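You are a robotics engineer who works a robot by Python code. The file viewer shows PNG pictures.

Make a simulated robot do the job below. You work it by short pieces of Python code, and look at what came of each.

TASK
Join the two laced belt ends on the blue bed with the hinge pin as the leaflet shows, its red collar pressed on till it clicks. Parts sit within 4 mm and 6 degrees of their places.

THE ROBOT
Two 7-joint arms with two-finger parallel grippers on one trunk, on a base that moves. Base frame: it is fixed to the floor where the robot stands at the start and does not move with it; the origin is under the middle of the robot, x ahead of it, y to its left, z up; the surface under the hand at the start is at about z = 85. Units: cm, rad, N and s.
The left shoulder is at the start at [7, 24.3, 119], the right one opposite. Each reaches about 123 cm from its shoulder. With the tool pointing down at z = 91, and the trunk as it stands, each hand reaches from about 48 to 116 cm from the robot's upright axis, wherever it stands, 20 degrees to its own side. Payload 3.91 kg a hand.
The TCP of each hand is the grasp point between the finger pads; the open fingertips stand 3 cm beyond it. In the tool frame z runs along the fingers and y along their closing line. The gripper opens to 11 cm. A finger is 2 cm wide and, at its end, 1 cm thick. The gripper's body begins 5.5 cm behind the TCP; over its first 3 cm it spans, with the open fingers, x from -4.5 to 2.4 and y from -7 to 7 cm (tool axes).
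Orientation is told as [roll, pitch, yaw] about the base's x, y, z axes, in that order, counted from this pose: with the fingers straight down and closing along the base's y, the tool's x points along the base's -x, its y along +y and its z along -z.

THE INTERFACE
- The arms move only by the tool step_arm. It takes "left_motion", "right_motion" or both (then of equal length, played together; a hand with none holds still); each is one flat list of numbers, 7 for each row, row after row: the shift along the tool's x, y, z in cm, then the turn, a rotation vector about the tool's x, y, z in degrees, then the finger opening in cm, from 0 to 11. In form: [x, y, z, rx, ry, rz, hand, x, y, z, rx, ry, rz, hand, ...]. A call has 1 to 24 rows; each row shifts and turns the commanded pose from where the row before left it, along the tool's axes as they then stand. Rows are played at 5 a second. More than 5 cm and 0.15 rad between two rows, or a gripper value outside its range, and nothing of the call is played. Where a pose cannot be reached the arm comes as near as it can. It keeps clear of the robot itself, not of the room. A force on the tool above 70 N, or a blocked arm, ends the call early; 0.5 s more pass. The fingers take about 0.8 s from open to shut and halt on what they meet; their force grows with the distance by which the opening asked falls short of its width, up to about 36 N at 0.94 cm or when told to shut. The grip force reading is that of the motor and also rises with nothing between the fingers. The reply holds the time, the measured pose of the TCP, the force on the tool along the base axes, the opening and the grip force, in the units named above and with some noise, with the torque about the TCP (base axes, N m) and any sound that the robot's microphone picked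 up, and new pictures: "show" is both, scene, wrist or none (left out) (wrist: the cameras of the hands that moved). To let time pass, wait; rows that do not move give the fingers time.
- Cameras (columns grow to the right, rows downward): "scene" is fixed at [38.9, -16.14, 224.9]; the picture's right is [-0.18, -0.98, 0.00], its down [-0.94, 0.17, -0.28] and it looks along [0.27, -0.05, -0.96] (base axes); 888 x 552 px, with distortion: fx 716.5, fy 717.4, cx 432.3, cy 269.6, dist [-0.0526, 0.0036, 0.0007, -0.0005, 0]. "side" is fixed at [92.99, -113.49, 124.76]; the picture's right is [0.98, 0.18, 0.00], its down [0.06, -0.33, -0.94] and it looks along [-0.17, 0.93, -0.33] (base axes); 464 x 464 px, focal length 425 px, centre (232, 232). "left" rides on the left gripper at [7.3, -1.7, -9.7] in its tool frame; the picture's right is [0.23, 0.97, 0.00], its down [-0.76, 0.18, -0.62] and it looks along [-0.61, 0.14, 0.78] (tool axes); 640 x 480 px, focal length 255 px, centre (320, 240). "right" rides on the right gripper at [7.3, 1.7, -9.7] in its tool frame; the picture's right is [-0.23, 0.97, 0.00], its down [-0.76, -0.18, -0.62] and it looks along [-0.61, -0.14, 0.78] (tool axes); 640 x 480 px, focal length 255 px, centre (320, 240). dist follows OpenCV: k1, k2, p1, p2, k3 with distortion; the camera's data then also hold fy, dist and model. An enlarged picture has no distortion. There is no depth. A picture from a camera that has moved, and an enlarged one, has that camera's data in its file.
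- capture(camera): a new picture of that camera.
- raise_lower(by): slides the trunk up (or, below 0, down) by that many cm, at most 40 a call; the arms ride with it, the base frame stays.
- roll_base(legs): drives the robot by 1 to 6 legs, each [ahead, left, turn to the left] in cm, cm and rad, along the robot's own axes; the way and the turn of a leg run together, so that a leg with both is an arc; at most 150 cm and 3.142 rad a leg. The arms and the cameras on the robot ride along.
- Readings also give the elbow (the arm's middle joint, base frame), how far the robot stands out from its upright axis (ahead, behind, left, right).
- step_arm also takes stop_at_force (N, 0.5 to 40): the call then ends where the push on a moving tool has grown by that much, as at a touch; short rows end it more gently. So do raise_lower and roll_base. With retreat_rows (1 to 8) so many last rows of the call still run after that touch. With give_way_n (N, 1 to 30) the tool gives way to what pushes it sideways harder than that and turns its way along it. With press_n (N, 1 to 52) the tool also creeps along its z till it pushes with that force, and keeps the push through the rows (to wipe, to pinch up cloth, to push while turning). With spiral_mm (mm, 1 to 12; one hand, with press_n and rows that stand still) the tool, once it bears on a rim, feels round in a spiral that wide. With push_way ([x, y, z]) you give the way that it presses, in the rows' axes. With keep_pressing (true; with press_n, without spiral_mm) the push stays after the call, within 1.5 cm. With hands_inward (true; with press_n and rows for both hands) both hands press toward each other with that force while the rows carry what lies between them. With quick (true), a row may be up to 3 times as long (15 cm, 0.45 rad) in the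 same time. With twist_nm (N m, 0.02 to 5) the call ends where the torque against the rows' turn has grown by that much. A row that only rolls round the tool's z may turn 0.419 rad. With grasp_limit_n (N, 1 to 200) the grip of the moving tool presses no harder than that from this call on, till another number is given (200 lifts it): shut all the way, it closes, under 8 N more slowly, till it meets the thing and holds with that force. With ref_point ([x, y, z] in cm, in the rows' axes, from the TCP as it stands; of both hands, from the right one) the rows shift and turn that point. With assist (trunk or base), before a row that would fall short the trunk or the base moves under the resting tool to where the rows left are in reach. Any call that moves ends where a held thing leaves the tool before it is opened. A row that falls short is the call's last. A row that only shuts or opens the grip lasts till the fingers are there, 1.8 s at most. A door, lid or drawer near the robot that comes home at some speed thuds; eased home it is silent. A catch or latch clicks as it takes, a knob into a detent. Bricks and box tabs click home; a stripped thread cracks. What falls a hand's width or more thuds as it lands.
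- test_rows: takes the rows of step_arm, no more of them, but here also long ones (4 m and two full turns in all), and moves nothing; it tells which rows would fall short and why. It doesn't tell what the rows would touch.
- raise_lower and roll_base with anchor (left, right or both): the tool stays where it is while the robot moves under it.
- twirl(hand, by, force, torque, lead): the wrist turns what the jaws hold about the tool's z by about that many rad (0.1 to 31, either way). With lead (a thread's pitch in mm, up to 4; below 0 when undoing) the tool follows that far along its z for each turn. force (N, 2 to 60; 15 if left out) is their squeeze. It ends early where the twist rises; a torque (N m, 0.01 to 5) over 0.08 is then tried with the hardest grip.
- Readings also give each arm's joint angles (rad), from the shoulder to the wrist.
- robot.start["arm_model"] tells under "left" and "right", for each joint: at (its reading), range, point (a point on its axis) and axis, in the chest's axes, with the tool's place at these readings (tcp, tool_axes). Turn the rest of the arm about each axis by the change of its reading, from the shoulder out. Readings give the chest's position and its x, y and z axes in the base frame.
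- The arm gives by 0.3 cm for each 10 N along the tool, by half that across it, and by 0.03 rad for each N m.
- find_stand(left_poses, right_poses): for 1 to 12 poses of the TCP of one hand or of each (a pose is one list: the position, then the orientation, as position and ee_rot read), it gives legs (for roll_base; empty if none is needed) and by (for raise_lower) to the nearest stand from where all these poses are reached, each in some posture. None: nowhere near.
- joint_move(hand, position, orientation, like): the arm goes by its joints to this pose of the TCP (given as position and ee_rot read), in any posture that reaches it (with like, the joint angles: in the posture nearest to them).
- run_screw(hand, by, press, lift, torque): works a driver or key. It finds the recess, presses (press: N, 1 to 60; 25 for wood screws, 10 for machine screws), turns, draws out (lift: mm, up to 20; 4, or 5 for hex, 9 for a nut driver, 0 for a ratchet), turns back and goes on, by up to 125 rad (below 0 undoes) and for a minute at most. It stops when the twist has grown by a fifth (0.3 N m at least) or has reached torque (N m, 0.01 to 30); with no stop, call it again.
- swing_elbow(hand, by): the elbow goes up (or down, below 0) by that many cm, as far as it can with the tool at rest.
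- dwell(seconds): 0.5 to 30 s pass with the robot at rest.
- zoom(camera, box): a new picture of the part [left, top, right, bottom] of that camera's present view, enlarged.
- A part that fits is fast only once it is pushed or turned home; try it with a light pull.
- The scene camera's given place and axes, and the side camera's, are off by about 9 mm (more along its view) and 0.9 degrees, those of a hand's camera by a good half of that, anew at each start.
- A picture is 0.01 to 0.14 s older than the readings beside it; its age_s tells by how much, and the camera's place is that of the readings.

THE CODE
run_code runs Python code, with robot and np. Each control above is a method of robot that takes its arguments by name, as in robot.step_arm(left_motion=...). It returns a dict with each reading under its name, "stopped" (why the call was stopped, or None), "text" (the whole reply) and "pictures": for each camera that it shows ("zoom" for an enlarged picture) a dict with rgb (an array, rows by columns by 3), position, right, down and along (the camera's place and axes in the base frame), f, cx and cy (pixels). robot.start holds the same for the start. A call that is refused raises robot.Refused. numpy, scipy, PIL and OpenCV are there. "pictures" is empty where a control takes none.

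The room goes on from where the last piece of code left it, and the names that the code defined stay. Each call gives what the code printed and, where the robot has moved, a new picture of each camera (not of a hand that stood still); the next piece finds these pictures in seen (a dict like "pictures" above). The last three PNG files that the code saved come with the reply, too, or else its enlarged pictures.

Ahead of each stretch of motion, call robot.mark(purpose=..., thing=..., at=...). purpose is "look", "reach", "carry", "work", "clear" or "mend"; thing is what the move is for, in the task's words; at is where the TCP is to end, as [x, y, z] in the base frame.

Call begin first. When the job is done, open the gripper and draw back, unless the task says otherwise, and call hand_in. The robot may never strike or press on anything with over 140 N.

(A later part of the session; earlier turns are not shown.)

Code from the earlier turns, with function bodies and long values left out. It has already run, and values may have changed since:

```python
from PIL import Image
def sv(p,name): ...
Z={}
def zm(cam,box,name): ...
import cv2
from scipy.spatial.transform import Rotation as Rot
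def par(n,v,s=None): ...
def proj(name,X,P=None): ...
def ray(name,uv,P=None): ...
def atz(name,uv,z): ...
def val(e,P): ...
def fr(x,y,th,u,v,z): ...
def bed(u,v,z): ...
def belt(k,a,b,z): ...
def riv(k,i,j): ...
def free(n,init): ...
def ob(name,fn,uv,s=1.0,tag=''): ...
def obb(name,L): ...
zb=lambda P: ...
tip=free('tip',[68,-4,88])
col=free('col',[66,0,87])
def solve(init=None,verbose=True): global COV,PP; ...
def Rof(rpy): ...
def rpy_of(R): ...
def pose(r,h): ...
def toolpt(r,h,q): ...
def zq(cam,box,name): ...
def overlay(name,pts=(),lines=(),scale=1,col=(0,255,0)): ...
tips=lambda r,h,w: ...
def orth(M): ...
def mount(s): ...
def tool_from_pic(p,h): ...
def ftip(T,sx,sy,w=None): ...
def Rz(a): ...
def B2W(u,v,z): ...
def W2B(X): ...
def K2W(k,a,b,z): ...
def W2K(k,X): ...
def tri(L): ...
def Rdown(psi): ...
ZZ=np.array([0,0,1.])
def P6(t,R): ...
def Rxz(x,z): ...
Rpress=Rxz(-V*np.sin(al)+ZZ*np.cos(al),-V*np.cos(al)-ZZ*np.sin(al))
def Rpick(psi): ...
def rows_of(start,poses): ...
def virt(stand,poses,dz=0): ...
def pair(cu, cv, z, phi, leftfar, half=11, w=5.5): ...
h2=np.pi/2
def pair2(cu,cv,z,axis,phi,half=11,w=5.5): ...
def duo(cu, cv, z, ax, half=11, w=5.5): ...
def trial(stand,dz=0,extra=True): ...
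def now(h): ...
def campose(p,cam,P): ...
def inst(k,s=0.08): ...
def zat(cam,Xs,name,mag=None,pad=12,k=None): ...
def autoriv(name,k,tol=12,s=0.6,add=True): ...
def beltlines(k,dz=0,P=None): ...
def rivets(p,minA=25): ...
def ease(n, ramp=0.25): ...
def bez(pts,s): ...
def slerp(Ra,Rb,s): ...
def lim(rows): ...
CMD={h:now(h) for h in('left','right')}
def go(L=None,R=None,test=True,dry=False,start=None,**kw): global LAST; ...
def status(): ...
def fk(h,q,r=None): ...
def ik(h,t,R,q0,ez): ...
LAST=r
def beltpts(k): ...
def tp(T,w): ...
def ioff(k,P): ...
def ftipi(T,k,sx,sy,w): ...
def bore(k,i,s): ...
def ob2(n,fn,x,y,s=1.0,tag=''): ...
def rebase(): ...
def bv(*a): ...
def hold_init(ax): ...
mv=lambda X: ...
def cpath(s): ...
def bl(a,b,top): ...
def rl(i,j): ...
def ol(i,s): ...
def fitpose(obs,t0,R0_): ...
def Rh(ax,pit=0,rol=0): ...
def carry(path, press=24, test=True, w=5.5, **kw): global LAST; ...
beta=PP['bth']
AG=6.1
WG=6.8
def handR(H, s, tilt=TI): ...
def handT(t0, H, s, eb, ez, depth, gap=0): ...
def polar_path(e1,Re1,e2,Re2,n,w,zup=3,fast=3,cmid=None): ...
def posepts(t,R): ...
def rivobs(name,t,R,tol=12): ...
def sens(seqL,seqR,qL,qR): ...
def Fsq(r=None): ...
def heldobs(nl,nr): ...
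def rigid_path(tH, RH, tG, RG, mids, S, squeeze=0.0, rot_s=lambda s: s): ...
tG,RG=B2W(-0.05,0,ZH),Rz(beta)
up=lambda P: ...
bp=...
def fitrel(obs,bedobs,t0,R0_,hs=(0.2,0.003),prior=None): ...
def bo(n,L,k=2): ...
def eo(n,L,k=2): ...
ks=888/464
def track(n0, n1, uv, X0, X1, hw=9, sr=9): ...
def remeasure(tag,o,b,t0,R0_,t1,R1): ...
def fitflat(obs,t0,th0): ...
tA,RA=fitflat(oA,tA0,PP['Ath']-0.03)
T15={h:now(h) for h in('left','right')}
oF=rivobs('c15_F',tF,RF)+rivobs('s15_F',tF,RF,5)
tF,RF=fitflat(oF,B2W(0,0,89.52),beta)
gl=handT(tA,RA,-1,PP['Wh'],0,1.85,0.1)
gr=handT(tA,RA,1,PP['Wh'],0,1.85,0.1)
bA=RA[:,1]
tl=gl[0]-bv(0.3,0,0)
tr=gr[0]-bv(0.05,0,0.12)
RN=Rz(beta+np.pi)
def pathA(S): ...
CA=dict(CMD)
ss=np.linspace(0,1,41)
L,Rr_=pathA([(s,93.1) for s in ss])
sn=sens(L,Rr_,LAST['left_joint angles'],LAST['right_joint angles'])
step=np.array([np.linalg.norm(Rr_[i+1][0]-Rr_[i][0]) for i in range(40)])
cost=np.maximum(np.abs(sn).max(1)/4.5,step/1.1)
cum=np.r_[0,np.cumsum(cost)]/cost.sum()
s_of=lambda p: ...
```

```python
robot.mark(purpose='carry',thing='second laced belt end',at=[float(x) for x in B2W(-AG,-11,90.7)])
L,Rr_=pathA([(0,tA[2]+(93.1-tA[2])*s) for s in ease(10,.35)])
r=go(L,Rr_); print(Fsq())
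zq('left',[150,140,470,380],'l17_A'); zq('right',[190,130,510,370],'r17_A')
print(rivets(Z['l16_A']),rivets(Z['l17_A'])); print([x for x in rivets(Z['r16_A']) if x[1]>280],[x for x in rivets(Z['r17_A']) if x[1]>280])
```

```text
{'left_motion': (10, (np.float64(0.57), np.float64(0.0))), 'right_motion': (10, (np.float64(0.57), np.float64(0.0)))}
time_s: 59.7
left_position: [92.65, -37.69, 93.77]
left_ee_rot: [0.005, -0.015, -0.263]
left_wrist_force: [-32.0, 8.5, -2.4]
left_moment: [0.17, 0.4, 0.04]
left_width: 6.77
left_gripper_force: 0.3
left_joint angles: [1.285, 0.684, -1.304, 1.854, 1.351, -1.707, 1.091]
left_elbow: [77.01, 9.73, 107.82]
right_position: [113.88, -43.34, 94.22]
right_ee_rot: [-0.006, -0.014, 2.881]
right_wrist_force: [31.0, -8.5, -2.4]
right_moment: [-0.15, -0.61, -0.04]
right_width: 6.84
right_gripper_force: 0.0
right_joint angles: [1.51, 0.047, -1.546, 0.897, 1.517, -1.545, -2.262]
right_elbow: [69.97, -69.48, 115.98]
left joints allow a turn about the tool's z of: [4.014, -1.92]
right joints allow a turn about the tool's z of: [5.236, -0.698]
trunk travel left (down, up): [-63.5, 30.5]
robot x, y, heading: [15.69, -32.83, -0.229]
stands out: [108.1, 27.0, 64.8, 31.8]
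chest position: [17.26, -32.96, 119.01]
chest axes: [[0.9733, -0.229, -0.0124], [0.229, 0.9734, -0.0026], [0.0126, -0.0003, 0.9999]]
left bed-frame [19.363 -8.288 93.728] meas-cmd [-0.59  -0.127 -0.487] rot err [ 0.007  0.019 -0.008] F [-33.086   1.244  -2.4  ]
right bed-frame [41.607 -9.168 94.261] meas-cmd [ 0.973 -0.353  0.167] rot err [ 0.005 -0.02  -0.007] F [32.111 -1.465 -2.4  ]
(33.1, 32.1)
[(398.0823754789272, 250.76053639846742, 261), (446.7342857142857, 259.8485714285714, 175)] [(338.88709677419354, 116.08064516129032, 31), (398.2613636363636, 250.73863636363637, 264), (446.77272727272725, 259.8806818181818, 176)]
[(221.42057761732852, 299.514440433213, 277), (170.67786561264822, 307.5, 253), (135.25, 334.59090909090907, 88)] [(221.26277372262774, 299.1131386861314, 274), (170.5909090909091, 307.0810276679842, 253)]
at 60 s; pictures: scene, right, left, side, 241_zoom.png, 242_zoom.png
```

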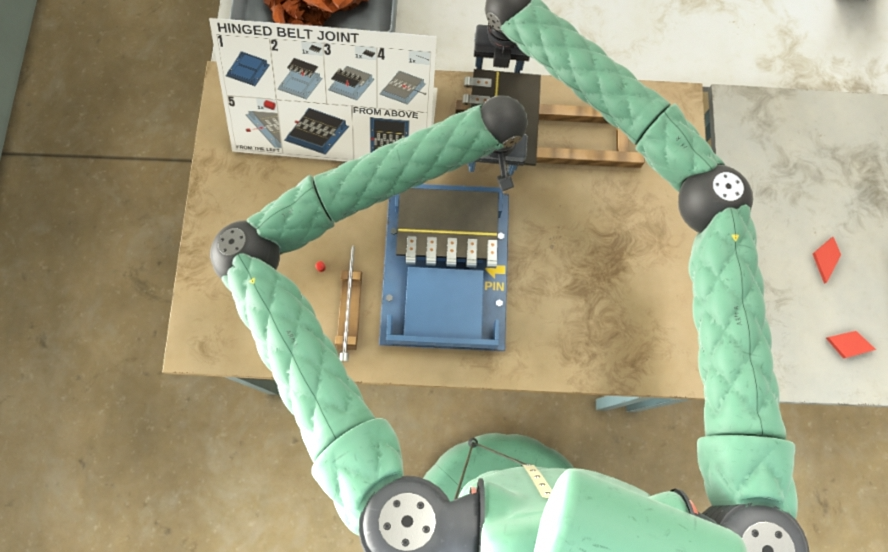

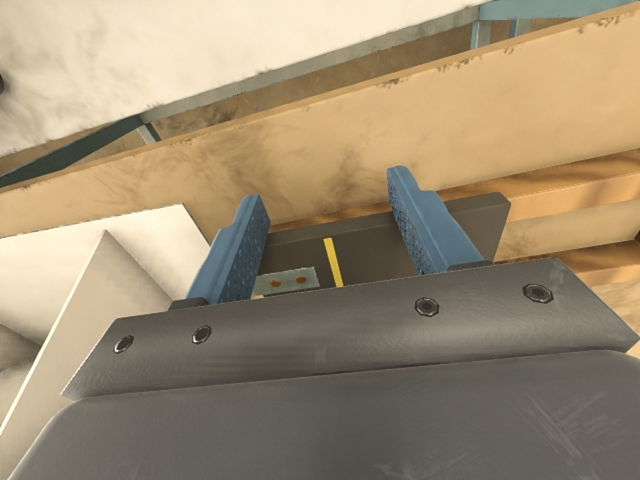

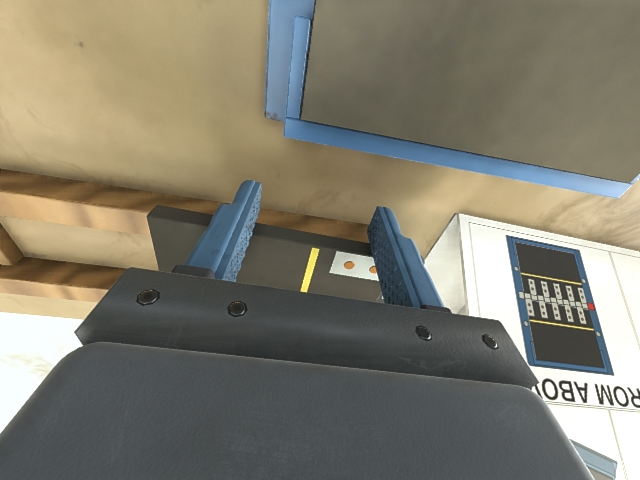

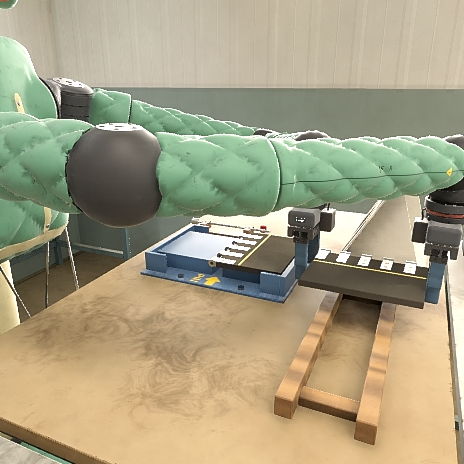

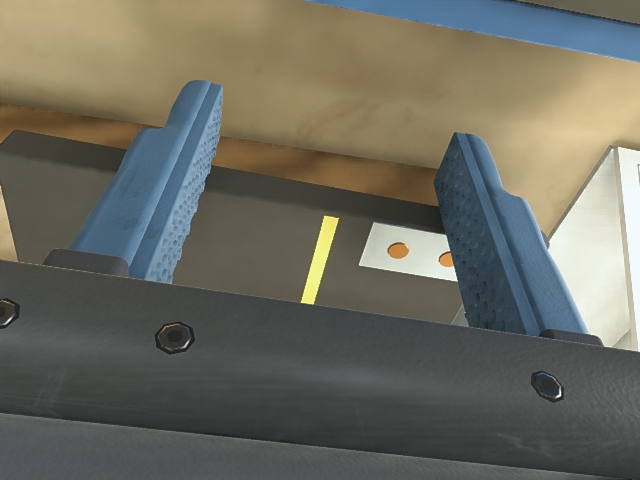

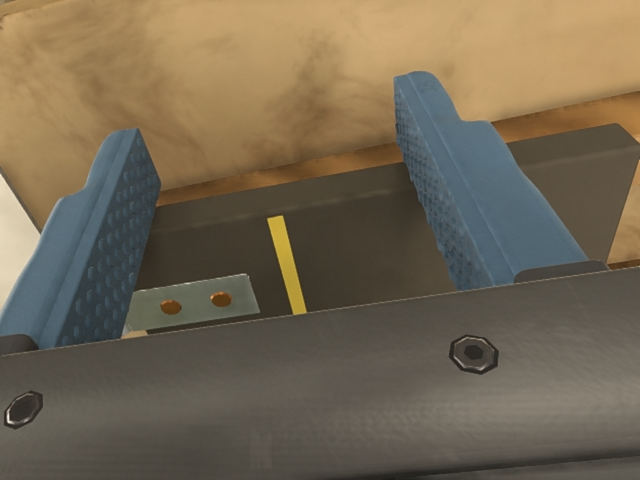

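```python
e=ease(24,.1)
L,Rr_=pathA([(s_of(0.5*p),93.1+0.5*min(1,4*p)) for p in e]); r=go(L,Rr_); f=Fsq(); print(f)
if r and not r['stopped'] and 24<min(f) and max(f)<48:
    L,Rr_=pathA([(s_of(0.5+0.5*p),93.6-1.4*max(0,(p-0.7)/0.3)**2) for p in ease(24,.15)]); r=go(L,Rr_); print(Fsq())
```

```text
{'left_motion': (24, (np.float64(1.02), np.float64(0.035))), 'right_motion': (24, (np.float64(1.06), np.float64(0.035)))}
time_s: 64.9
left_position: [79.55, -25.25, 94.57]
left_ee_rot: [0.0, -0.013, -0.937]
left_wrist_force: [-18.5, 21.6, -2.8]
left_moment: [0.56, 0.16, -0.29]
left_width: 6.77
left_gripper_force: 0.8
left_joint angles: [1.26, 0.99, -1.316, 2.238, 1.415, -1.658, 0.513]
left_elbow: [68.62, 23.78, 109.61]
right_position: [92.76, -42.78, 94.58]
right_ee_rot: [0.003, -0.019, 2.204]
right_wrist_force: [17.5, -22.2, -2.8]
right_moment: [-0.53, -0.23, -0.1]
right_width: 6.85
right_gripper_force: 0.3
right_joint angles: [1.504, 0.353, -1.571, 1.642, 1.515, -1.543, -1.147]
right_elbow: [64.0, -84.89, 115.52]
left joints allow a turn about the tool's z of: [3.491, -2.443]
right joints allow a turn about the tool's z of: [4.189, -1.745]
trunk travel left (down, up): [-63.5, 30.5]
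robot x, y, heading: [15.69, -32.83, -0.229]
stands out: [84.1, 27.0, 76.3, 46.5]
chest position: [17.09, -32.85, 118.76]
chest axes: [[0.9734, -0.2291, -0.0104], [0.2291, 0.9734, -0.0025], [0.0107, 0.0001, 0.9999]]
left bed-frame [ 3.887  1.064 94.467] meas-cmd [-0.333  0.301 -0.247] rot err [ 0.016  0.016 -0.011] F [-22.803  16.996  -2.8  ]
right bed-frame [ 20.733 -13.209  94.672] meas-cmd [ 0.746 -0.574  0.078] rot err [-0.012 -0.011 -0.01 ] F [ 21.959 -17.801  -2.8  ]
(28.4, 28.3)
{'left_motion': (24, (np.float64(0.8), np.float64(0.046))), 'right_motion': (24, (np.float64(1.32), np.float64(0.046)))}
time_s: 70.2
left_position: [72.26, -13.18, 93.22]
left_ee_rot: [0.001, -0.015, -1.804]
left_wrist_force: [3.8, 29.1, -4.0]
left_moment: [0.56, -0.17, -0.5]
left_width: 6.77
left_gripper_force: 0.3
left_joint angles: [1.192, 1.293, -1.312, 2.424, 1.419, -1.564, -0.456]
left_elbow: [56.7, 34.73, 113.0]
right_position: [67.19, -34.67, 93.32]
right_ee_rot: [0.003, -0.013, 1.337]
right_wrist_force: [-2.8, -29.8, -3.5]
right_moment: [-0.48, 0.03, -0.27]
right_width: 6.87
right_gripper_force: 0.4
right_joint angles: [1.445, 0.36, -1.59, 2.183, 1.431, -1.573, 0.257]
right_elbow: [63.81, -84.99, 112.1]
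left joints allow a turn about the tool's z of: [2.443, -3.316]
right joints allow a turn about the tool's z of: [2.793, -3.142]
trunk travel left (down, up): [-63.5, 30.5]
robot x, y, heading: [15.69, -32.83, -0.229]
stands out: [67.4, 27.0, 83.9, 46.8]
chest position: [16.83, -32.88, 118.88]
chest axes: [[0.9734, -0.229, -0.0083], [0.229, 0.9734, -0.0032], [0.0088, 0.0012, 1.0]]
left bed-frame [-5.969 11.    93.33 ] meas-cmd [0.191 0.53  0.016] rot err [ 0.02  -0.002 -0.012] F [-2.702 29.222 -4.   ]
right bed-frame [ -6.087 -10.879  93.15 ] meas-cmd [ 0.064 -0.659 -0.045] rot err [-0.022  0.005 -0.01 ] F [  3.831 -29.685  -3.5  ]
(29.2, 29.7)
at 70 s; pictures: scene, right, left, side
```

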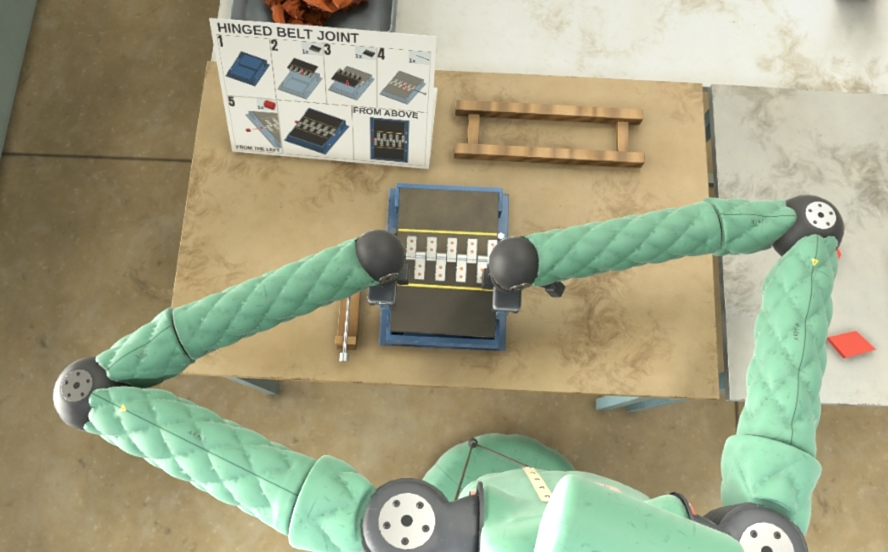

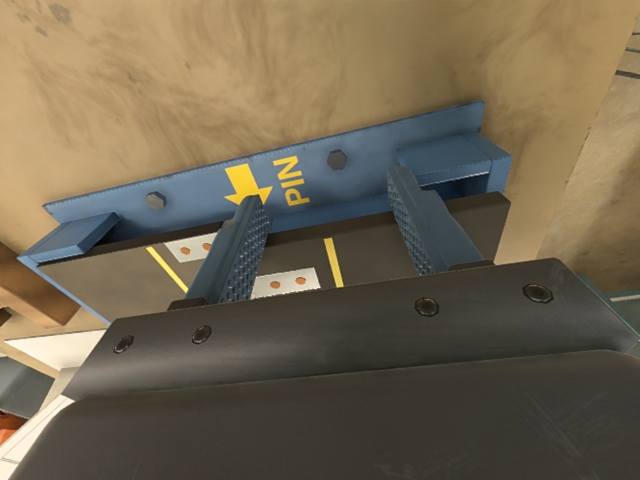

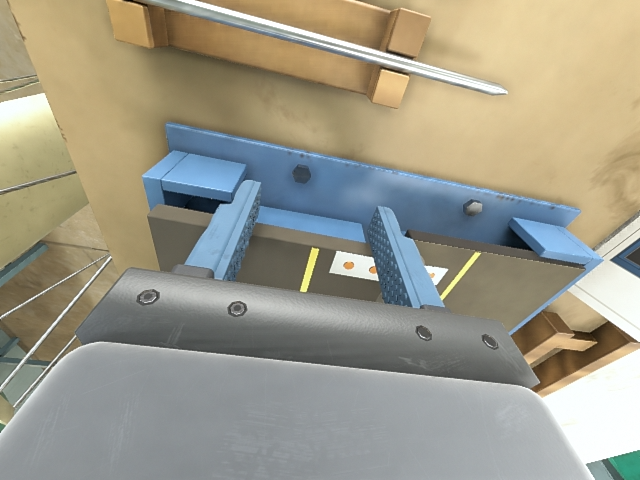

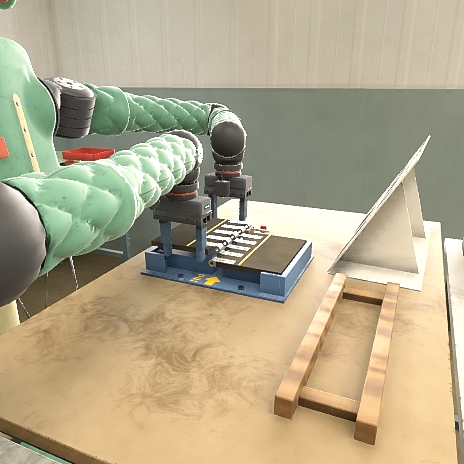

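```python
BOX={'l':('left',[130,90,500,367]),'r':('right',[135,70,525,362]),'s':('side',[135,185,255,305]),'c':('scene',[365,230,525,355])}
for g,(cam,box) in BOX.items(): zq(cam,box,g+'18_A')
zq('left',[90,0,530,330],'l18_pin'); T18={h:now(h) for h in('left','right')}
tG=B2W(-0.05,0,92.2); pp=posepts(tG,RN)
Image.fromarray(overlay('l18_A',bp+pp,scale=2)).save('a.png');Image.fromarray(overlay('r18_A',bp+pp,scale=2)).save('b.png')
Image.fromarray(np.vstack([overlay('c18_A',bp+pp),cv2.resize(overlay('s18_A',bp+pp,scale=2),(888,888))])).save('c.png')
```

```text
at 70 s; pictures: a.png, b.png, c.png
```

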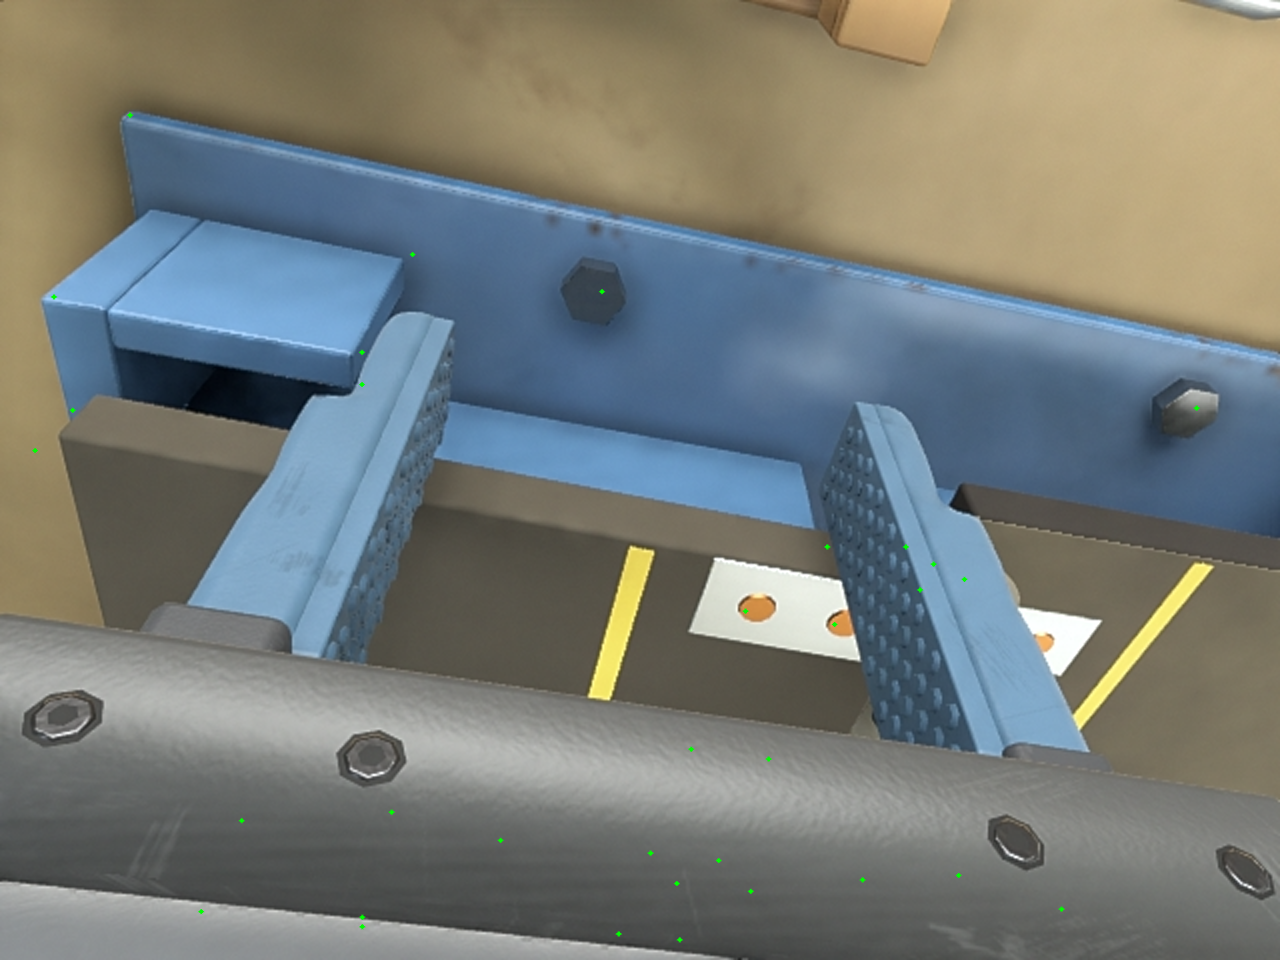

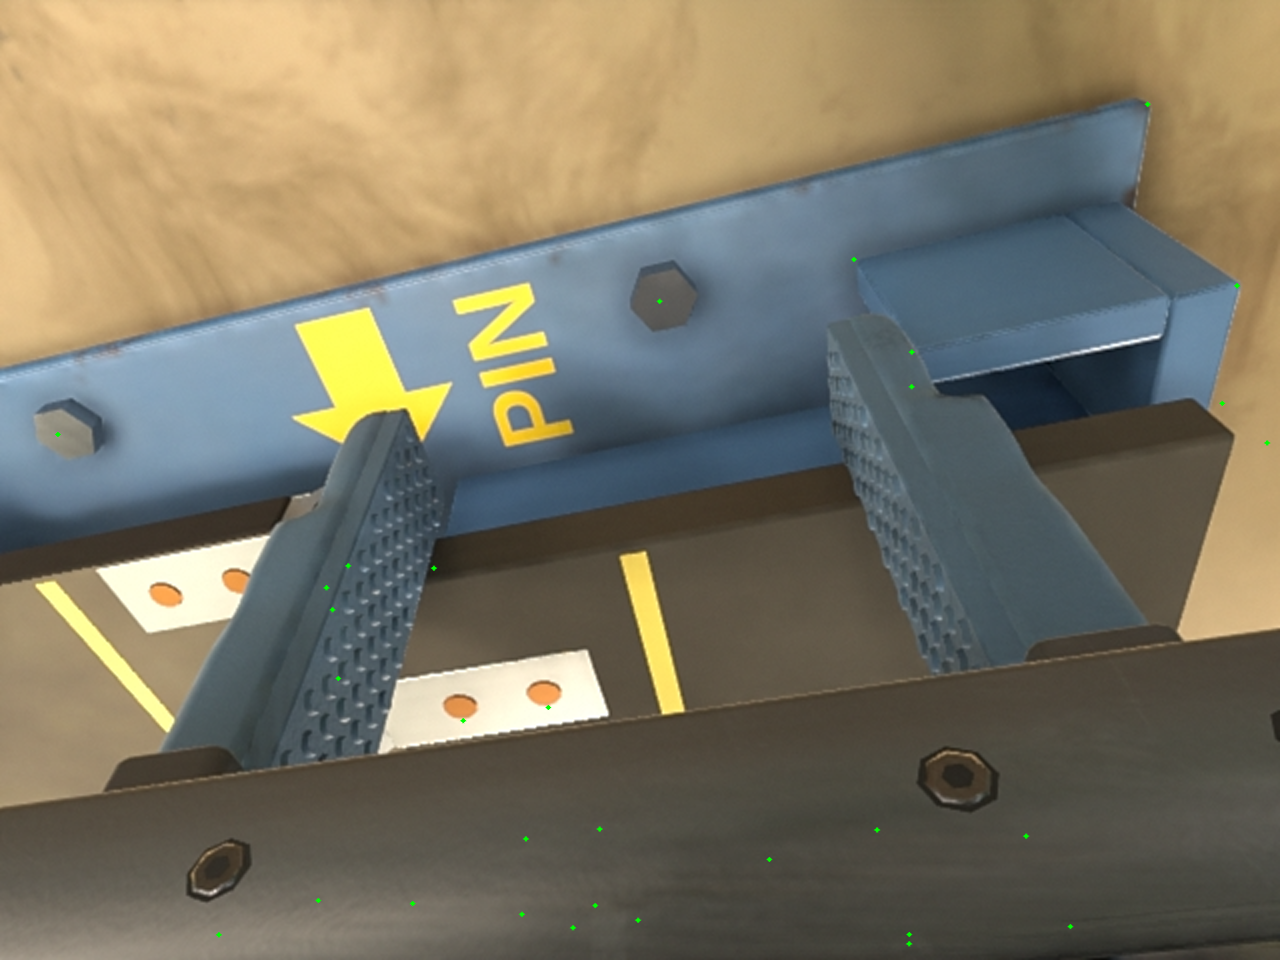

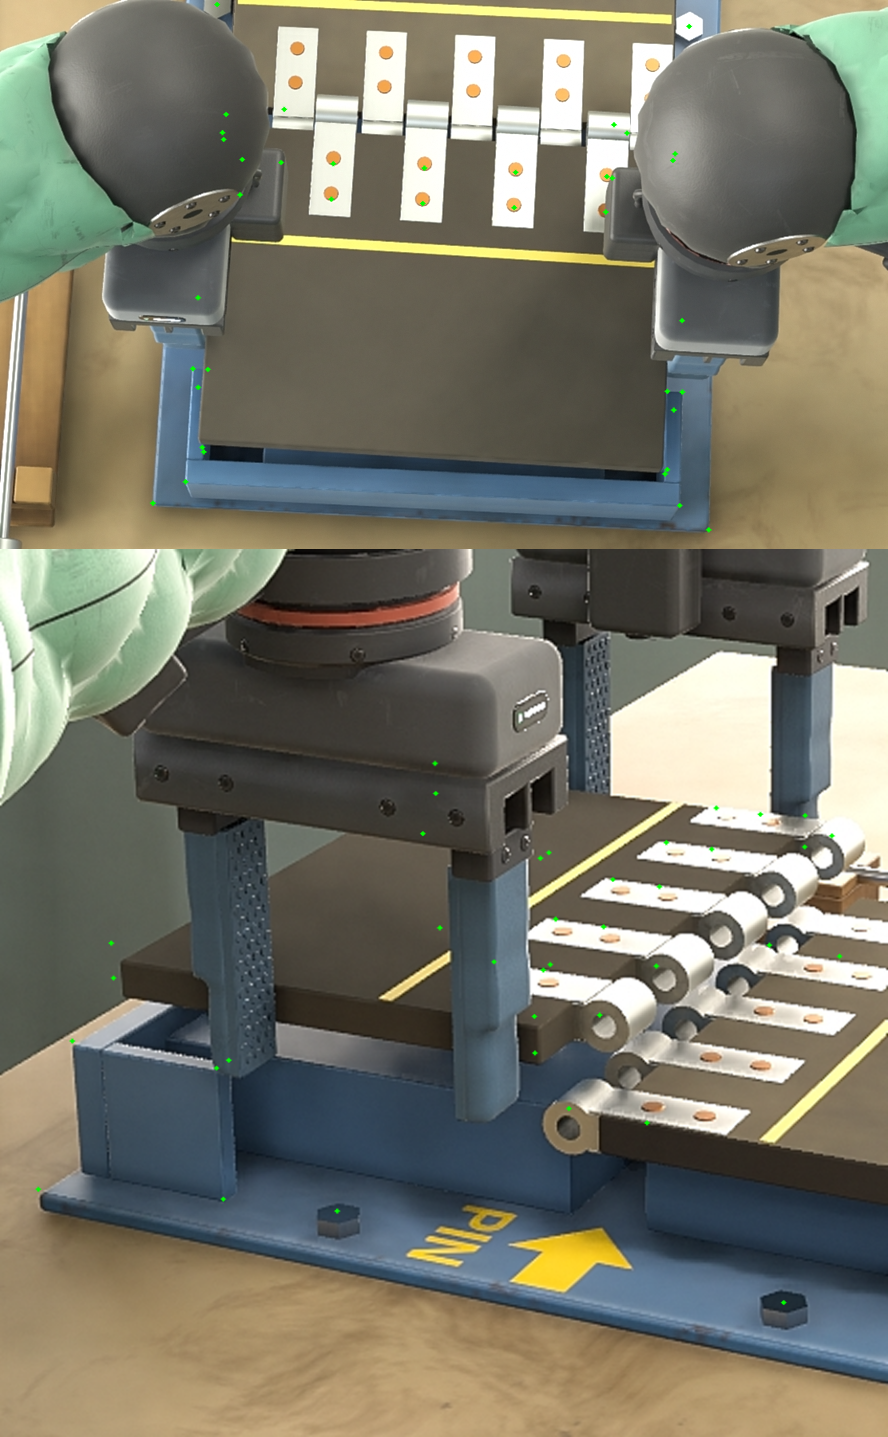

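```python
def po(n,L,k=2,dy=0): return [(n,q,(x/k,(y-dy)/k)) for q,x,y in L]
FW=lambda q: tF+RF@q
o=eo('l18_A',[('a1','-Wh',0,95,394),('a1','-Wh',1,58,436)])+po('l18_A',[(rl(0,1),757.5,609)])+eo('r18_A',[('a1','Wh',0,1193,398),('a1','Wh',1,1235,436)])+po('r18_A',[(rl(4,1),544,693),(rl(4,0),460.5,706.5)])
o+=[x for x in rivobs('c18_A',tG,RN) if -8<x[1][1]<6]
o+=eo('s18_A',[('a1','Wh',1,119.5,955-549),('a1','Wh',0,122.5,992-549)],ks)+po('s18_A',[(ol(4,1),605,1026),(ol(3,1),666,979),(ol(2,1),722,935.5),(ol(1,1),774,894),(ol(0,1),823,857),(rl(4,0),549,983),(rl(3,0),609.5,938),(rl(3,1),562.5,931.5),(rl(2,0),666.5,896.5),(rl(2,1),621,890.5)],ks,549)
b=bo('l18_A',[('-ub','vb','hbo',593.5,296),('ub','vb','hbo',1187,412),('-Lp','Wp','hp',121,120),('-Lo','Wo','hw',43,298),('-Lc','Wo','hp',404,258),('-Lc','Wo','hw',352,355),('-g','Wb','hp',801,463)])+bo('r18_A',[('-ub','-vb','hbo',663.5,300.5),('ub','-vb','hbo',66,433),('-Lp','-Wp','hp',1150,105),('-Lo','-Wo','hw',1240,286),('-Lc','-Wo','hp',857,259)])
b+=bo('c18_A',[('ub','-vb','hbo',689.5,26),('-Lo','Wo','hw',185.5,481),('-Lo','-Wo','hw',680,505.5)],1)+bo('s18_A',[('ub','-vb','hbo',783.5,1302-549),('-ub','-vb','hbo',338,1213-549)],ks)
b+=[(n,FW(q),uv) for n,q,uv in rivobs('c18_A',tF,RF,4) if q[1]>-8]+[(n,FW(q),uv) for n,q,uv in po('s18_A',[(ol(0,-1),568,1127),(rl(0,0),652.5,1106.5),(rl(0,1),705,1115.5),(rl(1,0),710,1056.5),(rl(1,1),761,1065)],ks,549)]
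tH,RH=fitrel(o,b,tG,RN); print(W2B(tH),np.degrees(Rot.from_matrix(RN.T@RH).as_euler('ZYX')))
for a in('a0','a1'):
    for bb in('Wh','-Wh'): print(a,bb,W2B(tH+RH@bl(a,bb,0)))
M18=(o,b,tH,RH)
```

```text
rms 0.4427458295410463 sd [0.013 0.017 0.025 0.003 0.002 0.002] {'c': array([ 0.003,  0.001, -0.   ]), 'l': array([ 0.146,  0.024, -0.027]), 'r': array([ 0.035, -0.027,  0.07 ]), 's': array([ 0.007, -0.   , -0.006])}
[ 0.22  -0.011 91.949] [-0.749  0.608 -0.524]
a0 Wh [-0.903 -9.922 91.297]
a0 -Wh [-0.645  9.937 91.479]
a1 Wh [-14.888  -9.74   91.149]
a1 -Wh [-14.63   10.12   91.331]
at 70 s; pictures: none, as the robot has not moved
```

```python
tG=B2W(0.03,0,90.58)
L,Rr_=rigid_path(tH,RH,tG,RN,[tG+RN@[AG,0,0.8]],ease(7,.3),rot_s=lambda s:min(1,1.8*s))
r=go(L,Rr_,stop_at_force=9); print(Fsq())
tH,RH,o2,b2=remeasure('19_A',*M18,tG,RN)
Image.fromarray(np.hstack([Z['l19_A']['rgb'],Z['r19_A']['rgb']])).save('a.png'); sv(Z['c19_A'],'b.png')
```

```text
{'left_motion': (7, (np.float64(0.27), np.float64(0.006))), 'right_motion': (7, (np.float64(0.26), np.float64(0.006)))}
time_s: 71.9
left_position: [71.88, -13.24, 91.8]
left_ee_rot: [-0.012, -0.023, -1.79]
left_wrist_force: [2.8, 29.8, -4.1]
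left_moment: [0.5, -0.3, -0.46]
left_width: 6.77
left_gripper_force: 0.9
left_joint angles: [1.168, 1.295, -1.323, 2.421, 1.403, -1.543, -0.445]
left_elbow: [56.53, 35.04, 112.72]
right_position: [67.09, -34.64, 91.99]
right_ee_rot: [0.014, -0.002, 1.351]
right_wrist_force: [-3.2, -30.0, -1.8]
right_moment: [-0.5, 0.19, -0.31]
right_width: 6.87
right_gripper_force: 0.2
right_joint angles: [1.433, 0.358, -1.604, 2.175, 1.422, -1.569, 0.237]
right_elbow: [63.24, -84.85, 111.37]
left joints allow a turn about the tool's z of: [2.443, -3.316]
right joints allow a turn about the tool's z of: [2.793, -3.142]
trunk travel left (down, up): [-63.5, 30.5]
robot x, y, heading: [15.69, -32.83, -0.229]
stands out: [67.4, 27.0, 84.0, 46.7]
chest position: [16.83, -32.86, 118.87]
chest axes: [[0.9734, -0.229, -0.0083], [0.229, 0.9734, -0.0034], [0.0088, 0.0014, 1.0]]
left bed-frame [-6.341 10.956 91.753] meas-cmd [ 0.13   0.547 -0.166] rot err [ 0.022  0.001 -0.011] F [-3.831 29.685 -4.1  ]
right bed-frame [ -6.023 -10.988  92.155] meas-cmd [ 0.171 -0.709  0.17 ] rot err [-0.02   0.004 -0.01 ] F [  3.485 -29.968  -1.8  ]
(29.7, 30.0)
20 of 25 27 of 30
rms 0.5176145157581068 sd [0.016 0.023 0.028 0.004 0.006 0.003] {'c': array([ 0.005, -0.001,  0.   ]), 'l': array([0.179, 0.065, 0.119]), 'r': array([-0.037,  0.023, -0.143]), 's': array([ 0.005, -0.003, -0.007])}
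[ 0.03   0.016 90.565] [ 0.049 -0.308  0.065]
a0 Wh [-0.964 -9.917 90.031]
a0 -Wh [-0.981  9.945 90.008]
a1 Wh [-14.95   -9.929  90.106]
a1 -Wh [-14.967   9.933  90.084]
at 72 s; pictures: scene, right, left, side, a.png, b.png
```

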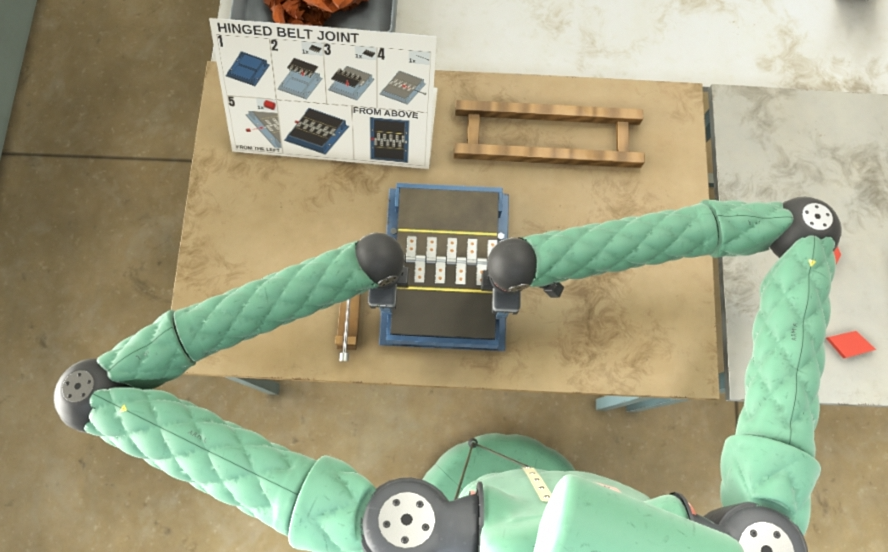

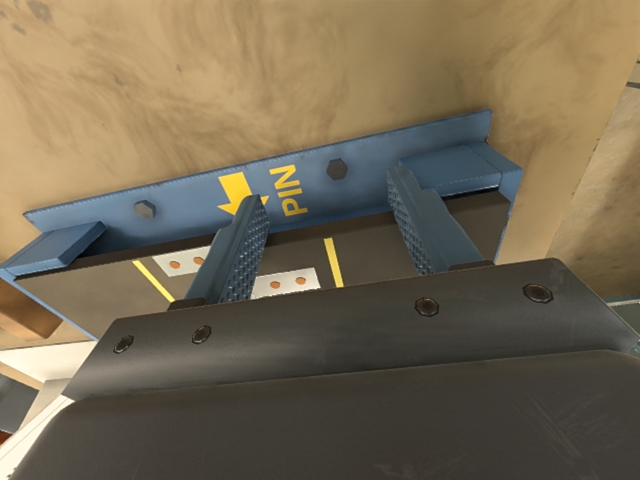

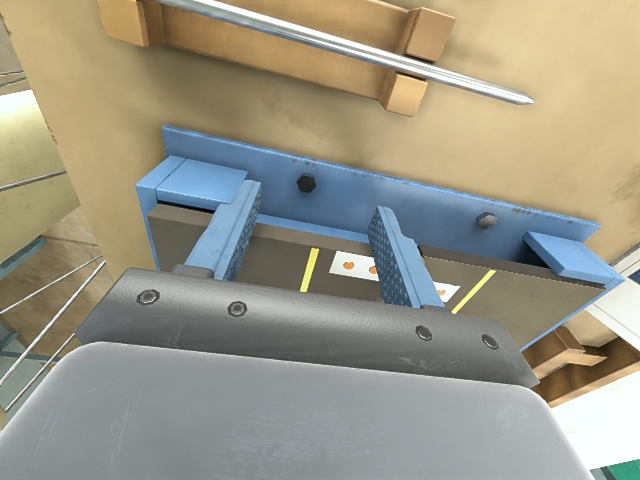

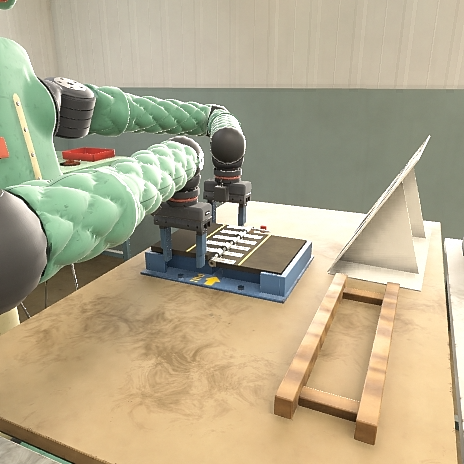

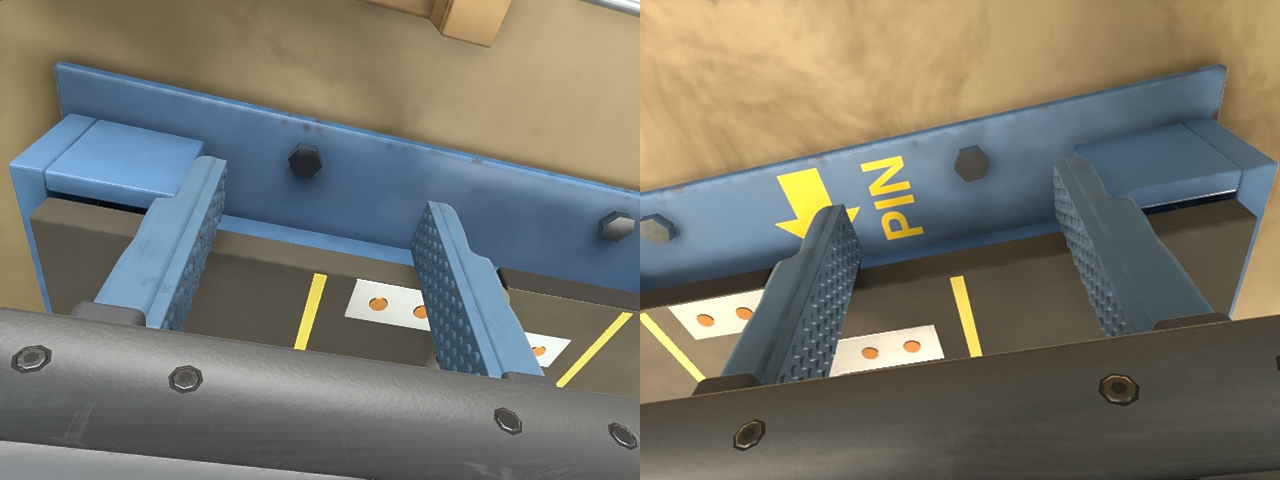

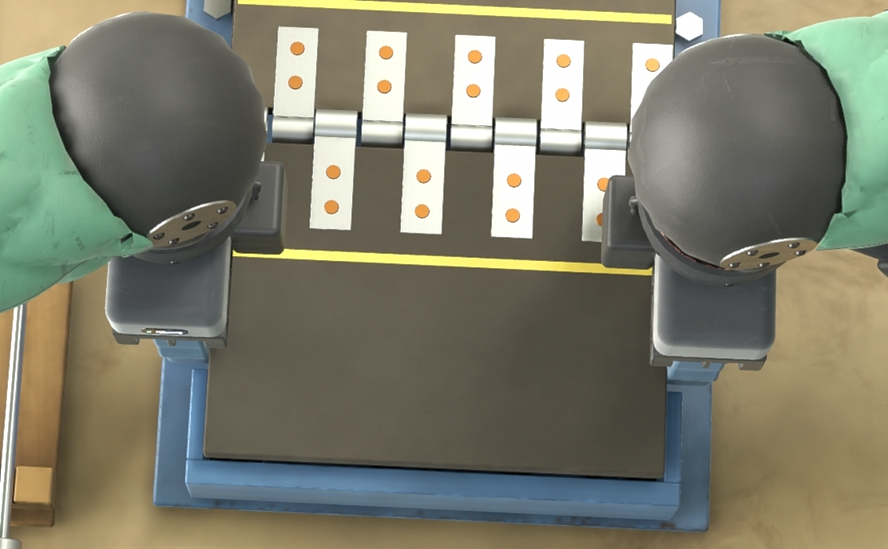

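```python
tG=B2W(-0.03,0,89.42)
L,Rr_=rigid_path(tH,RH,tG,slerp(RH,RN,0.3),[B2W(0.04-AG,0.005,89.8)],ease(6,.3))
r=go(L,Rr_,test=False,stop_at_force=10); print(Fsq())
tH,RH,o2,b2=remeasure('20_A',o2,b2,tH,RH,tG+ZZ*.1,RN)
tN,RN2=fitflat([x for x in rivobs('c20_A',tH,RH,5) if -8<x[1][1]<6],B2W(0,0,89.52),beta+np.pi); print(W2B(tN),np.degrees(Rot.from_matrix(RN.T@RN2).as_rotvec()))
t_,R_=fitflat([x for x in rivobs('c20_A',tF,RF,5) if -8<x[1][1]],B2W(0,0,89.52),beta); print(W2B(t_),np.degrees(Rot.from_matrix(RG.T@R_).as_rotvec()))
sv(zq('scene',[395,230,505,298],'c20_k'),'a.png'); Image.fromarray(overlay('s20_A',scale=2)).save('b.png')
```

```text
{'left_motion': (6, (np.float64(0.29), np.float64(0.0))), 'right_motion': (6, (np.float64(0.29), np.float64(0.0)))}
time_s: 73.3
left_position: [71.83, -13.17, 90.8]
left_ee_rot: [-0.015, -0.022, -1.791]
left_wrist_force: [3.3, 32.3, -0.8]
left_moment: [0.6, 0.0, -0.48]
left_width: 6.77
left_gripper_force: 0.5
left_joint angles: [1.176, 1.293, -1.358, 2.416, 1.388, -1.524, -0.447]
left_elbow: [56.56, 34.86, 112.58]
right_position: [67.11, -34.74, 90.95]
right_ee_rot: [0.017, -0.002, 1.351]
right_wrist_force: [-3.4, -33.2, 0.7]
right_moment: [-0.46, 0.36, -0.28]
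right_width: 6.87
right_gripper_force: 1.0
right_joint angles: [1.421, 0.358, -1.614, 2.169, 1.407, -1.562, 0.234]
right_elbow: [63.36, -85.04, 110.84]
left joints allow a turn about the tool's z of: [2.443, -3.316]
right joints allow a turn about the tool's z of: [2.793, -3.142]
trunk travel left (down, up): [-63.5, 30.5]
robot x, y, heading: [15.69, -32.83, -0.229]
stands out: [67.3, 27.0, 83.9, 46.8]
chest position: [16.7, -32.82, 118.95]
chest axes: [[0.9734, -0.229, -0.0081], [0.229, 0.9734, -0.0032], [0.0086, 0.0013, 1.0]]
left bed-frame [-6.263 10.915 90.859] meas-cmd [0.267 0.52  0.091] rot err [ 0.02   0.005 -0.01 ] F [-3.894 32.234 -0.8  ]
right bed-frame [ -6.076 -10.864  91.046] meas-cmd [ 0.183 -0.57   0.219] rot err [-0.021  0.009 -0.009] F [  3.995 -33.134   0.7  ]
(32.3, 33.2)
14 of 20 23 of 27
rms 0.9176671524730488 sd [0.026 0.026 0.09  0.005 0.028 0.003] {'c': array([ 0.002, -0.004,  0.   ]), 'l': array([0.058, 0.155, 0.01 ]), 'r': array([ 0.048, -0.066, -0.003]), 's': array([-0.002,  0.002,  0.008])}
[ 0.032  0.039 89.559] [ 0.26  -0.068  0.183]
a0 Wh [-0.923 -9.898 89.041]
a0 -Wh [-1.014  9.963 88.978]
a1 Wh [-14.91   -9.962  89.058]
a1 -Wh [-15.      9.899  88.995]
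rms 0.17897213470745224
[ 0.024  0.041 89.52 ] [0.    0.    0.023]
rms 0.21407916705577687
[-0.061 -0.009 89.52 ] [0.    0.    0.012]
at 73 s; pictures: scene, right, left, side, a.png, b.png
```

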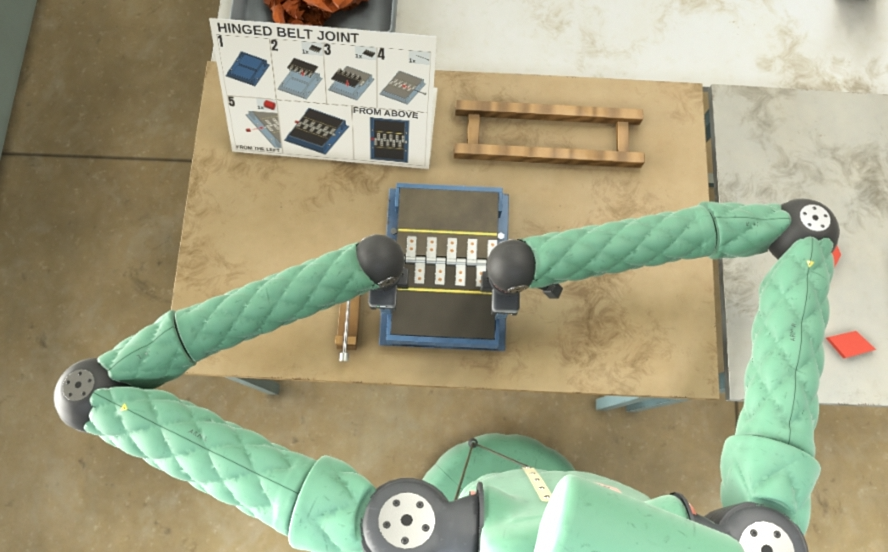

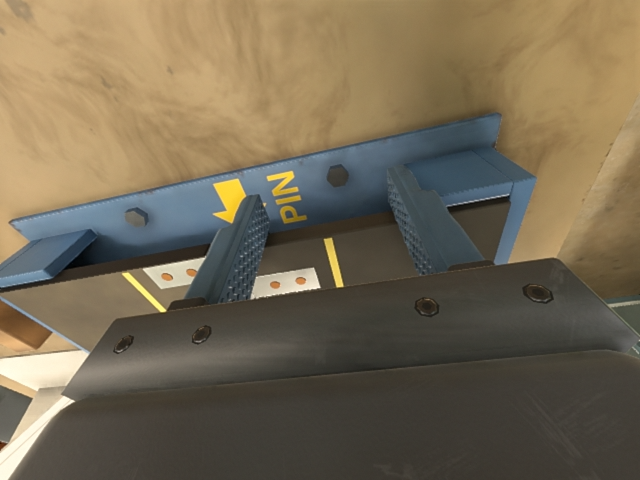

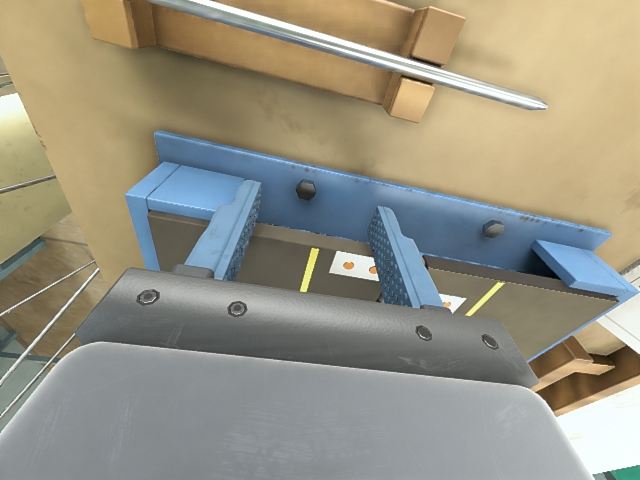

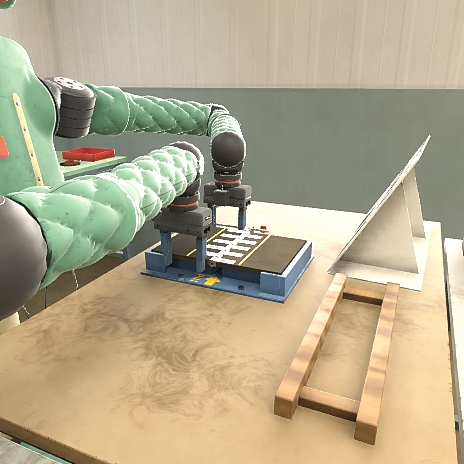

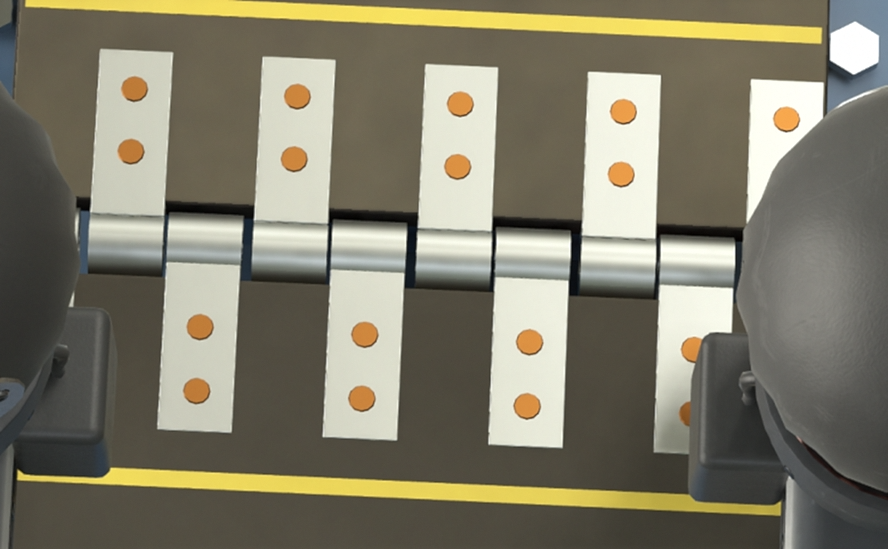

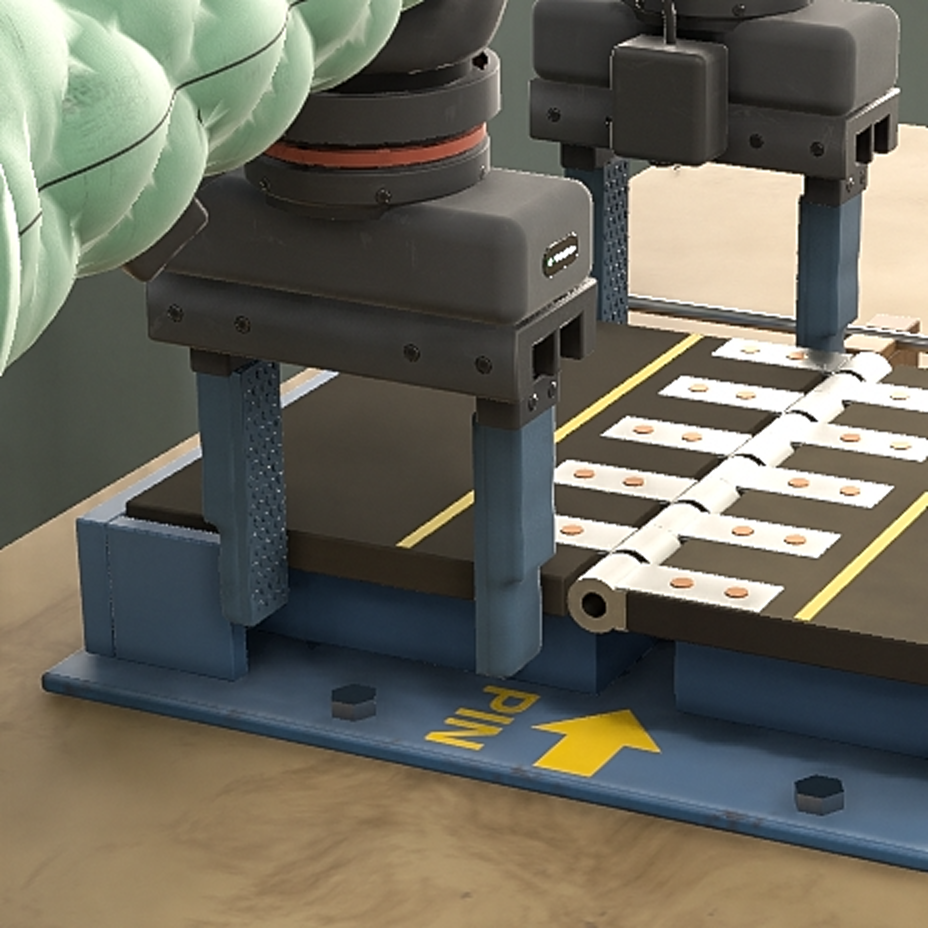

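```python
tF=t_; 
zq('left',[60,0,560,375],'l20_pin')['_inst']=None; zq('left',[480,60,587,140],'l20_tip')
Image.fromarray(np.hstack([overlay('l20_tip',[tip(PP)-bv(0.17,0.05,0)]),cv2.resize(overlay('s_pinH',[B2W(u,18.87,87.68) for u in(-20.3,-18.7,-15,-12)]),(480,480))])).save('a.png')
print(W2B(tip(PP)),W2B(col(PP)))
for uv in[(386,449),(439.5,450),(383,493),(437,496),(415,446)]: print(W2B(atz('c_pinH',uv,87.68)))
print('collar',[W2B(atz('c_col',uv,86.8)) for uv in[(220,280),(302,280)]],[W2B(atz('c_col',uv,85.08)) for uv in[(313.5,300),(273,339.5)]])
q=np.array(LAST['left_joint angles'])
for t,R in[(B2W(-2,29,96),Rpick(beta-1.2)),(B2W(-2.5,26,88.3),Rpick(beta-0.5)),(B2W(0,20,93),slerp(Rpick(beta-0.5),Rpress,0.5)),(B2W(0,17,90.6),Rpress),(B2W(0,13,90.6),Rpress)]:
    q,e=ik('left',t,R,q,112); print(q,round(e,3))
q=np.array(LAST['right_joint angles'])
for t,R in[(B2W(-19.8,18.86,88.8),Rdown(beta)),(B2W(0,-34,90.7),Rdown(beta+h2)),(B2W(0,-11,90.7),Rdown(beta+h2))]:
    q,e=ik('right',t,R,q,112); print(q,round(e,3))
```

```text
[ 3.126 18.841 87.686] [-1.222 25.259 86.8  ]
[-18.703  19.719  87.68 ]
[-18.651  17.928  87.68 ]
[-20.179  19.699  87.68 ]
[-20.192  17.891  87.68 ]
[-18.556  18.758  87.68 ]
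collar [array([-1.277, 26.143, 86.8  ]), array([-1.189, 24.347, 86.8  ])] [array([-1.175, 24.338, 85.08 ]), array([-2.123, 25.156, 85.08 ])]
[ 2.388  1.731 -2.44   2.16   1.793 -1.2   -0.774] 0.0
[ 2.268  1.73  -2.535  2.314  1.203 -0.929  0.2  ] 0.0
[ 0.578  1.437 -0.707  2.144  1.84  -1.22   1.053] 0.0
[ 0.551  1.454 -0.865  2.051  2.411 -0.947  1.672] 0.0
[ 0.813  1.427 -1.141  2.094  2.383 -0.872  1.725] 0.0
[ 1.442 -0.272 -1.704  1.795  1.424 -1.497  2.071] 0.0
[ 1.376  0.844 -1.562  2.247  1.386 -1.538 -0.175] 0.0
[ 1.432  0.375 -1.617  2.045  1.411 -1.537  0.095] 0.0
at 73 s; pictures: a.png
```

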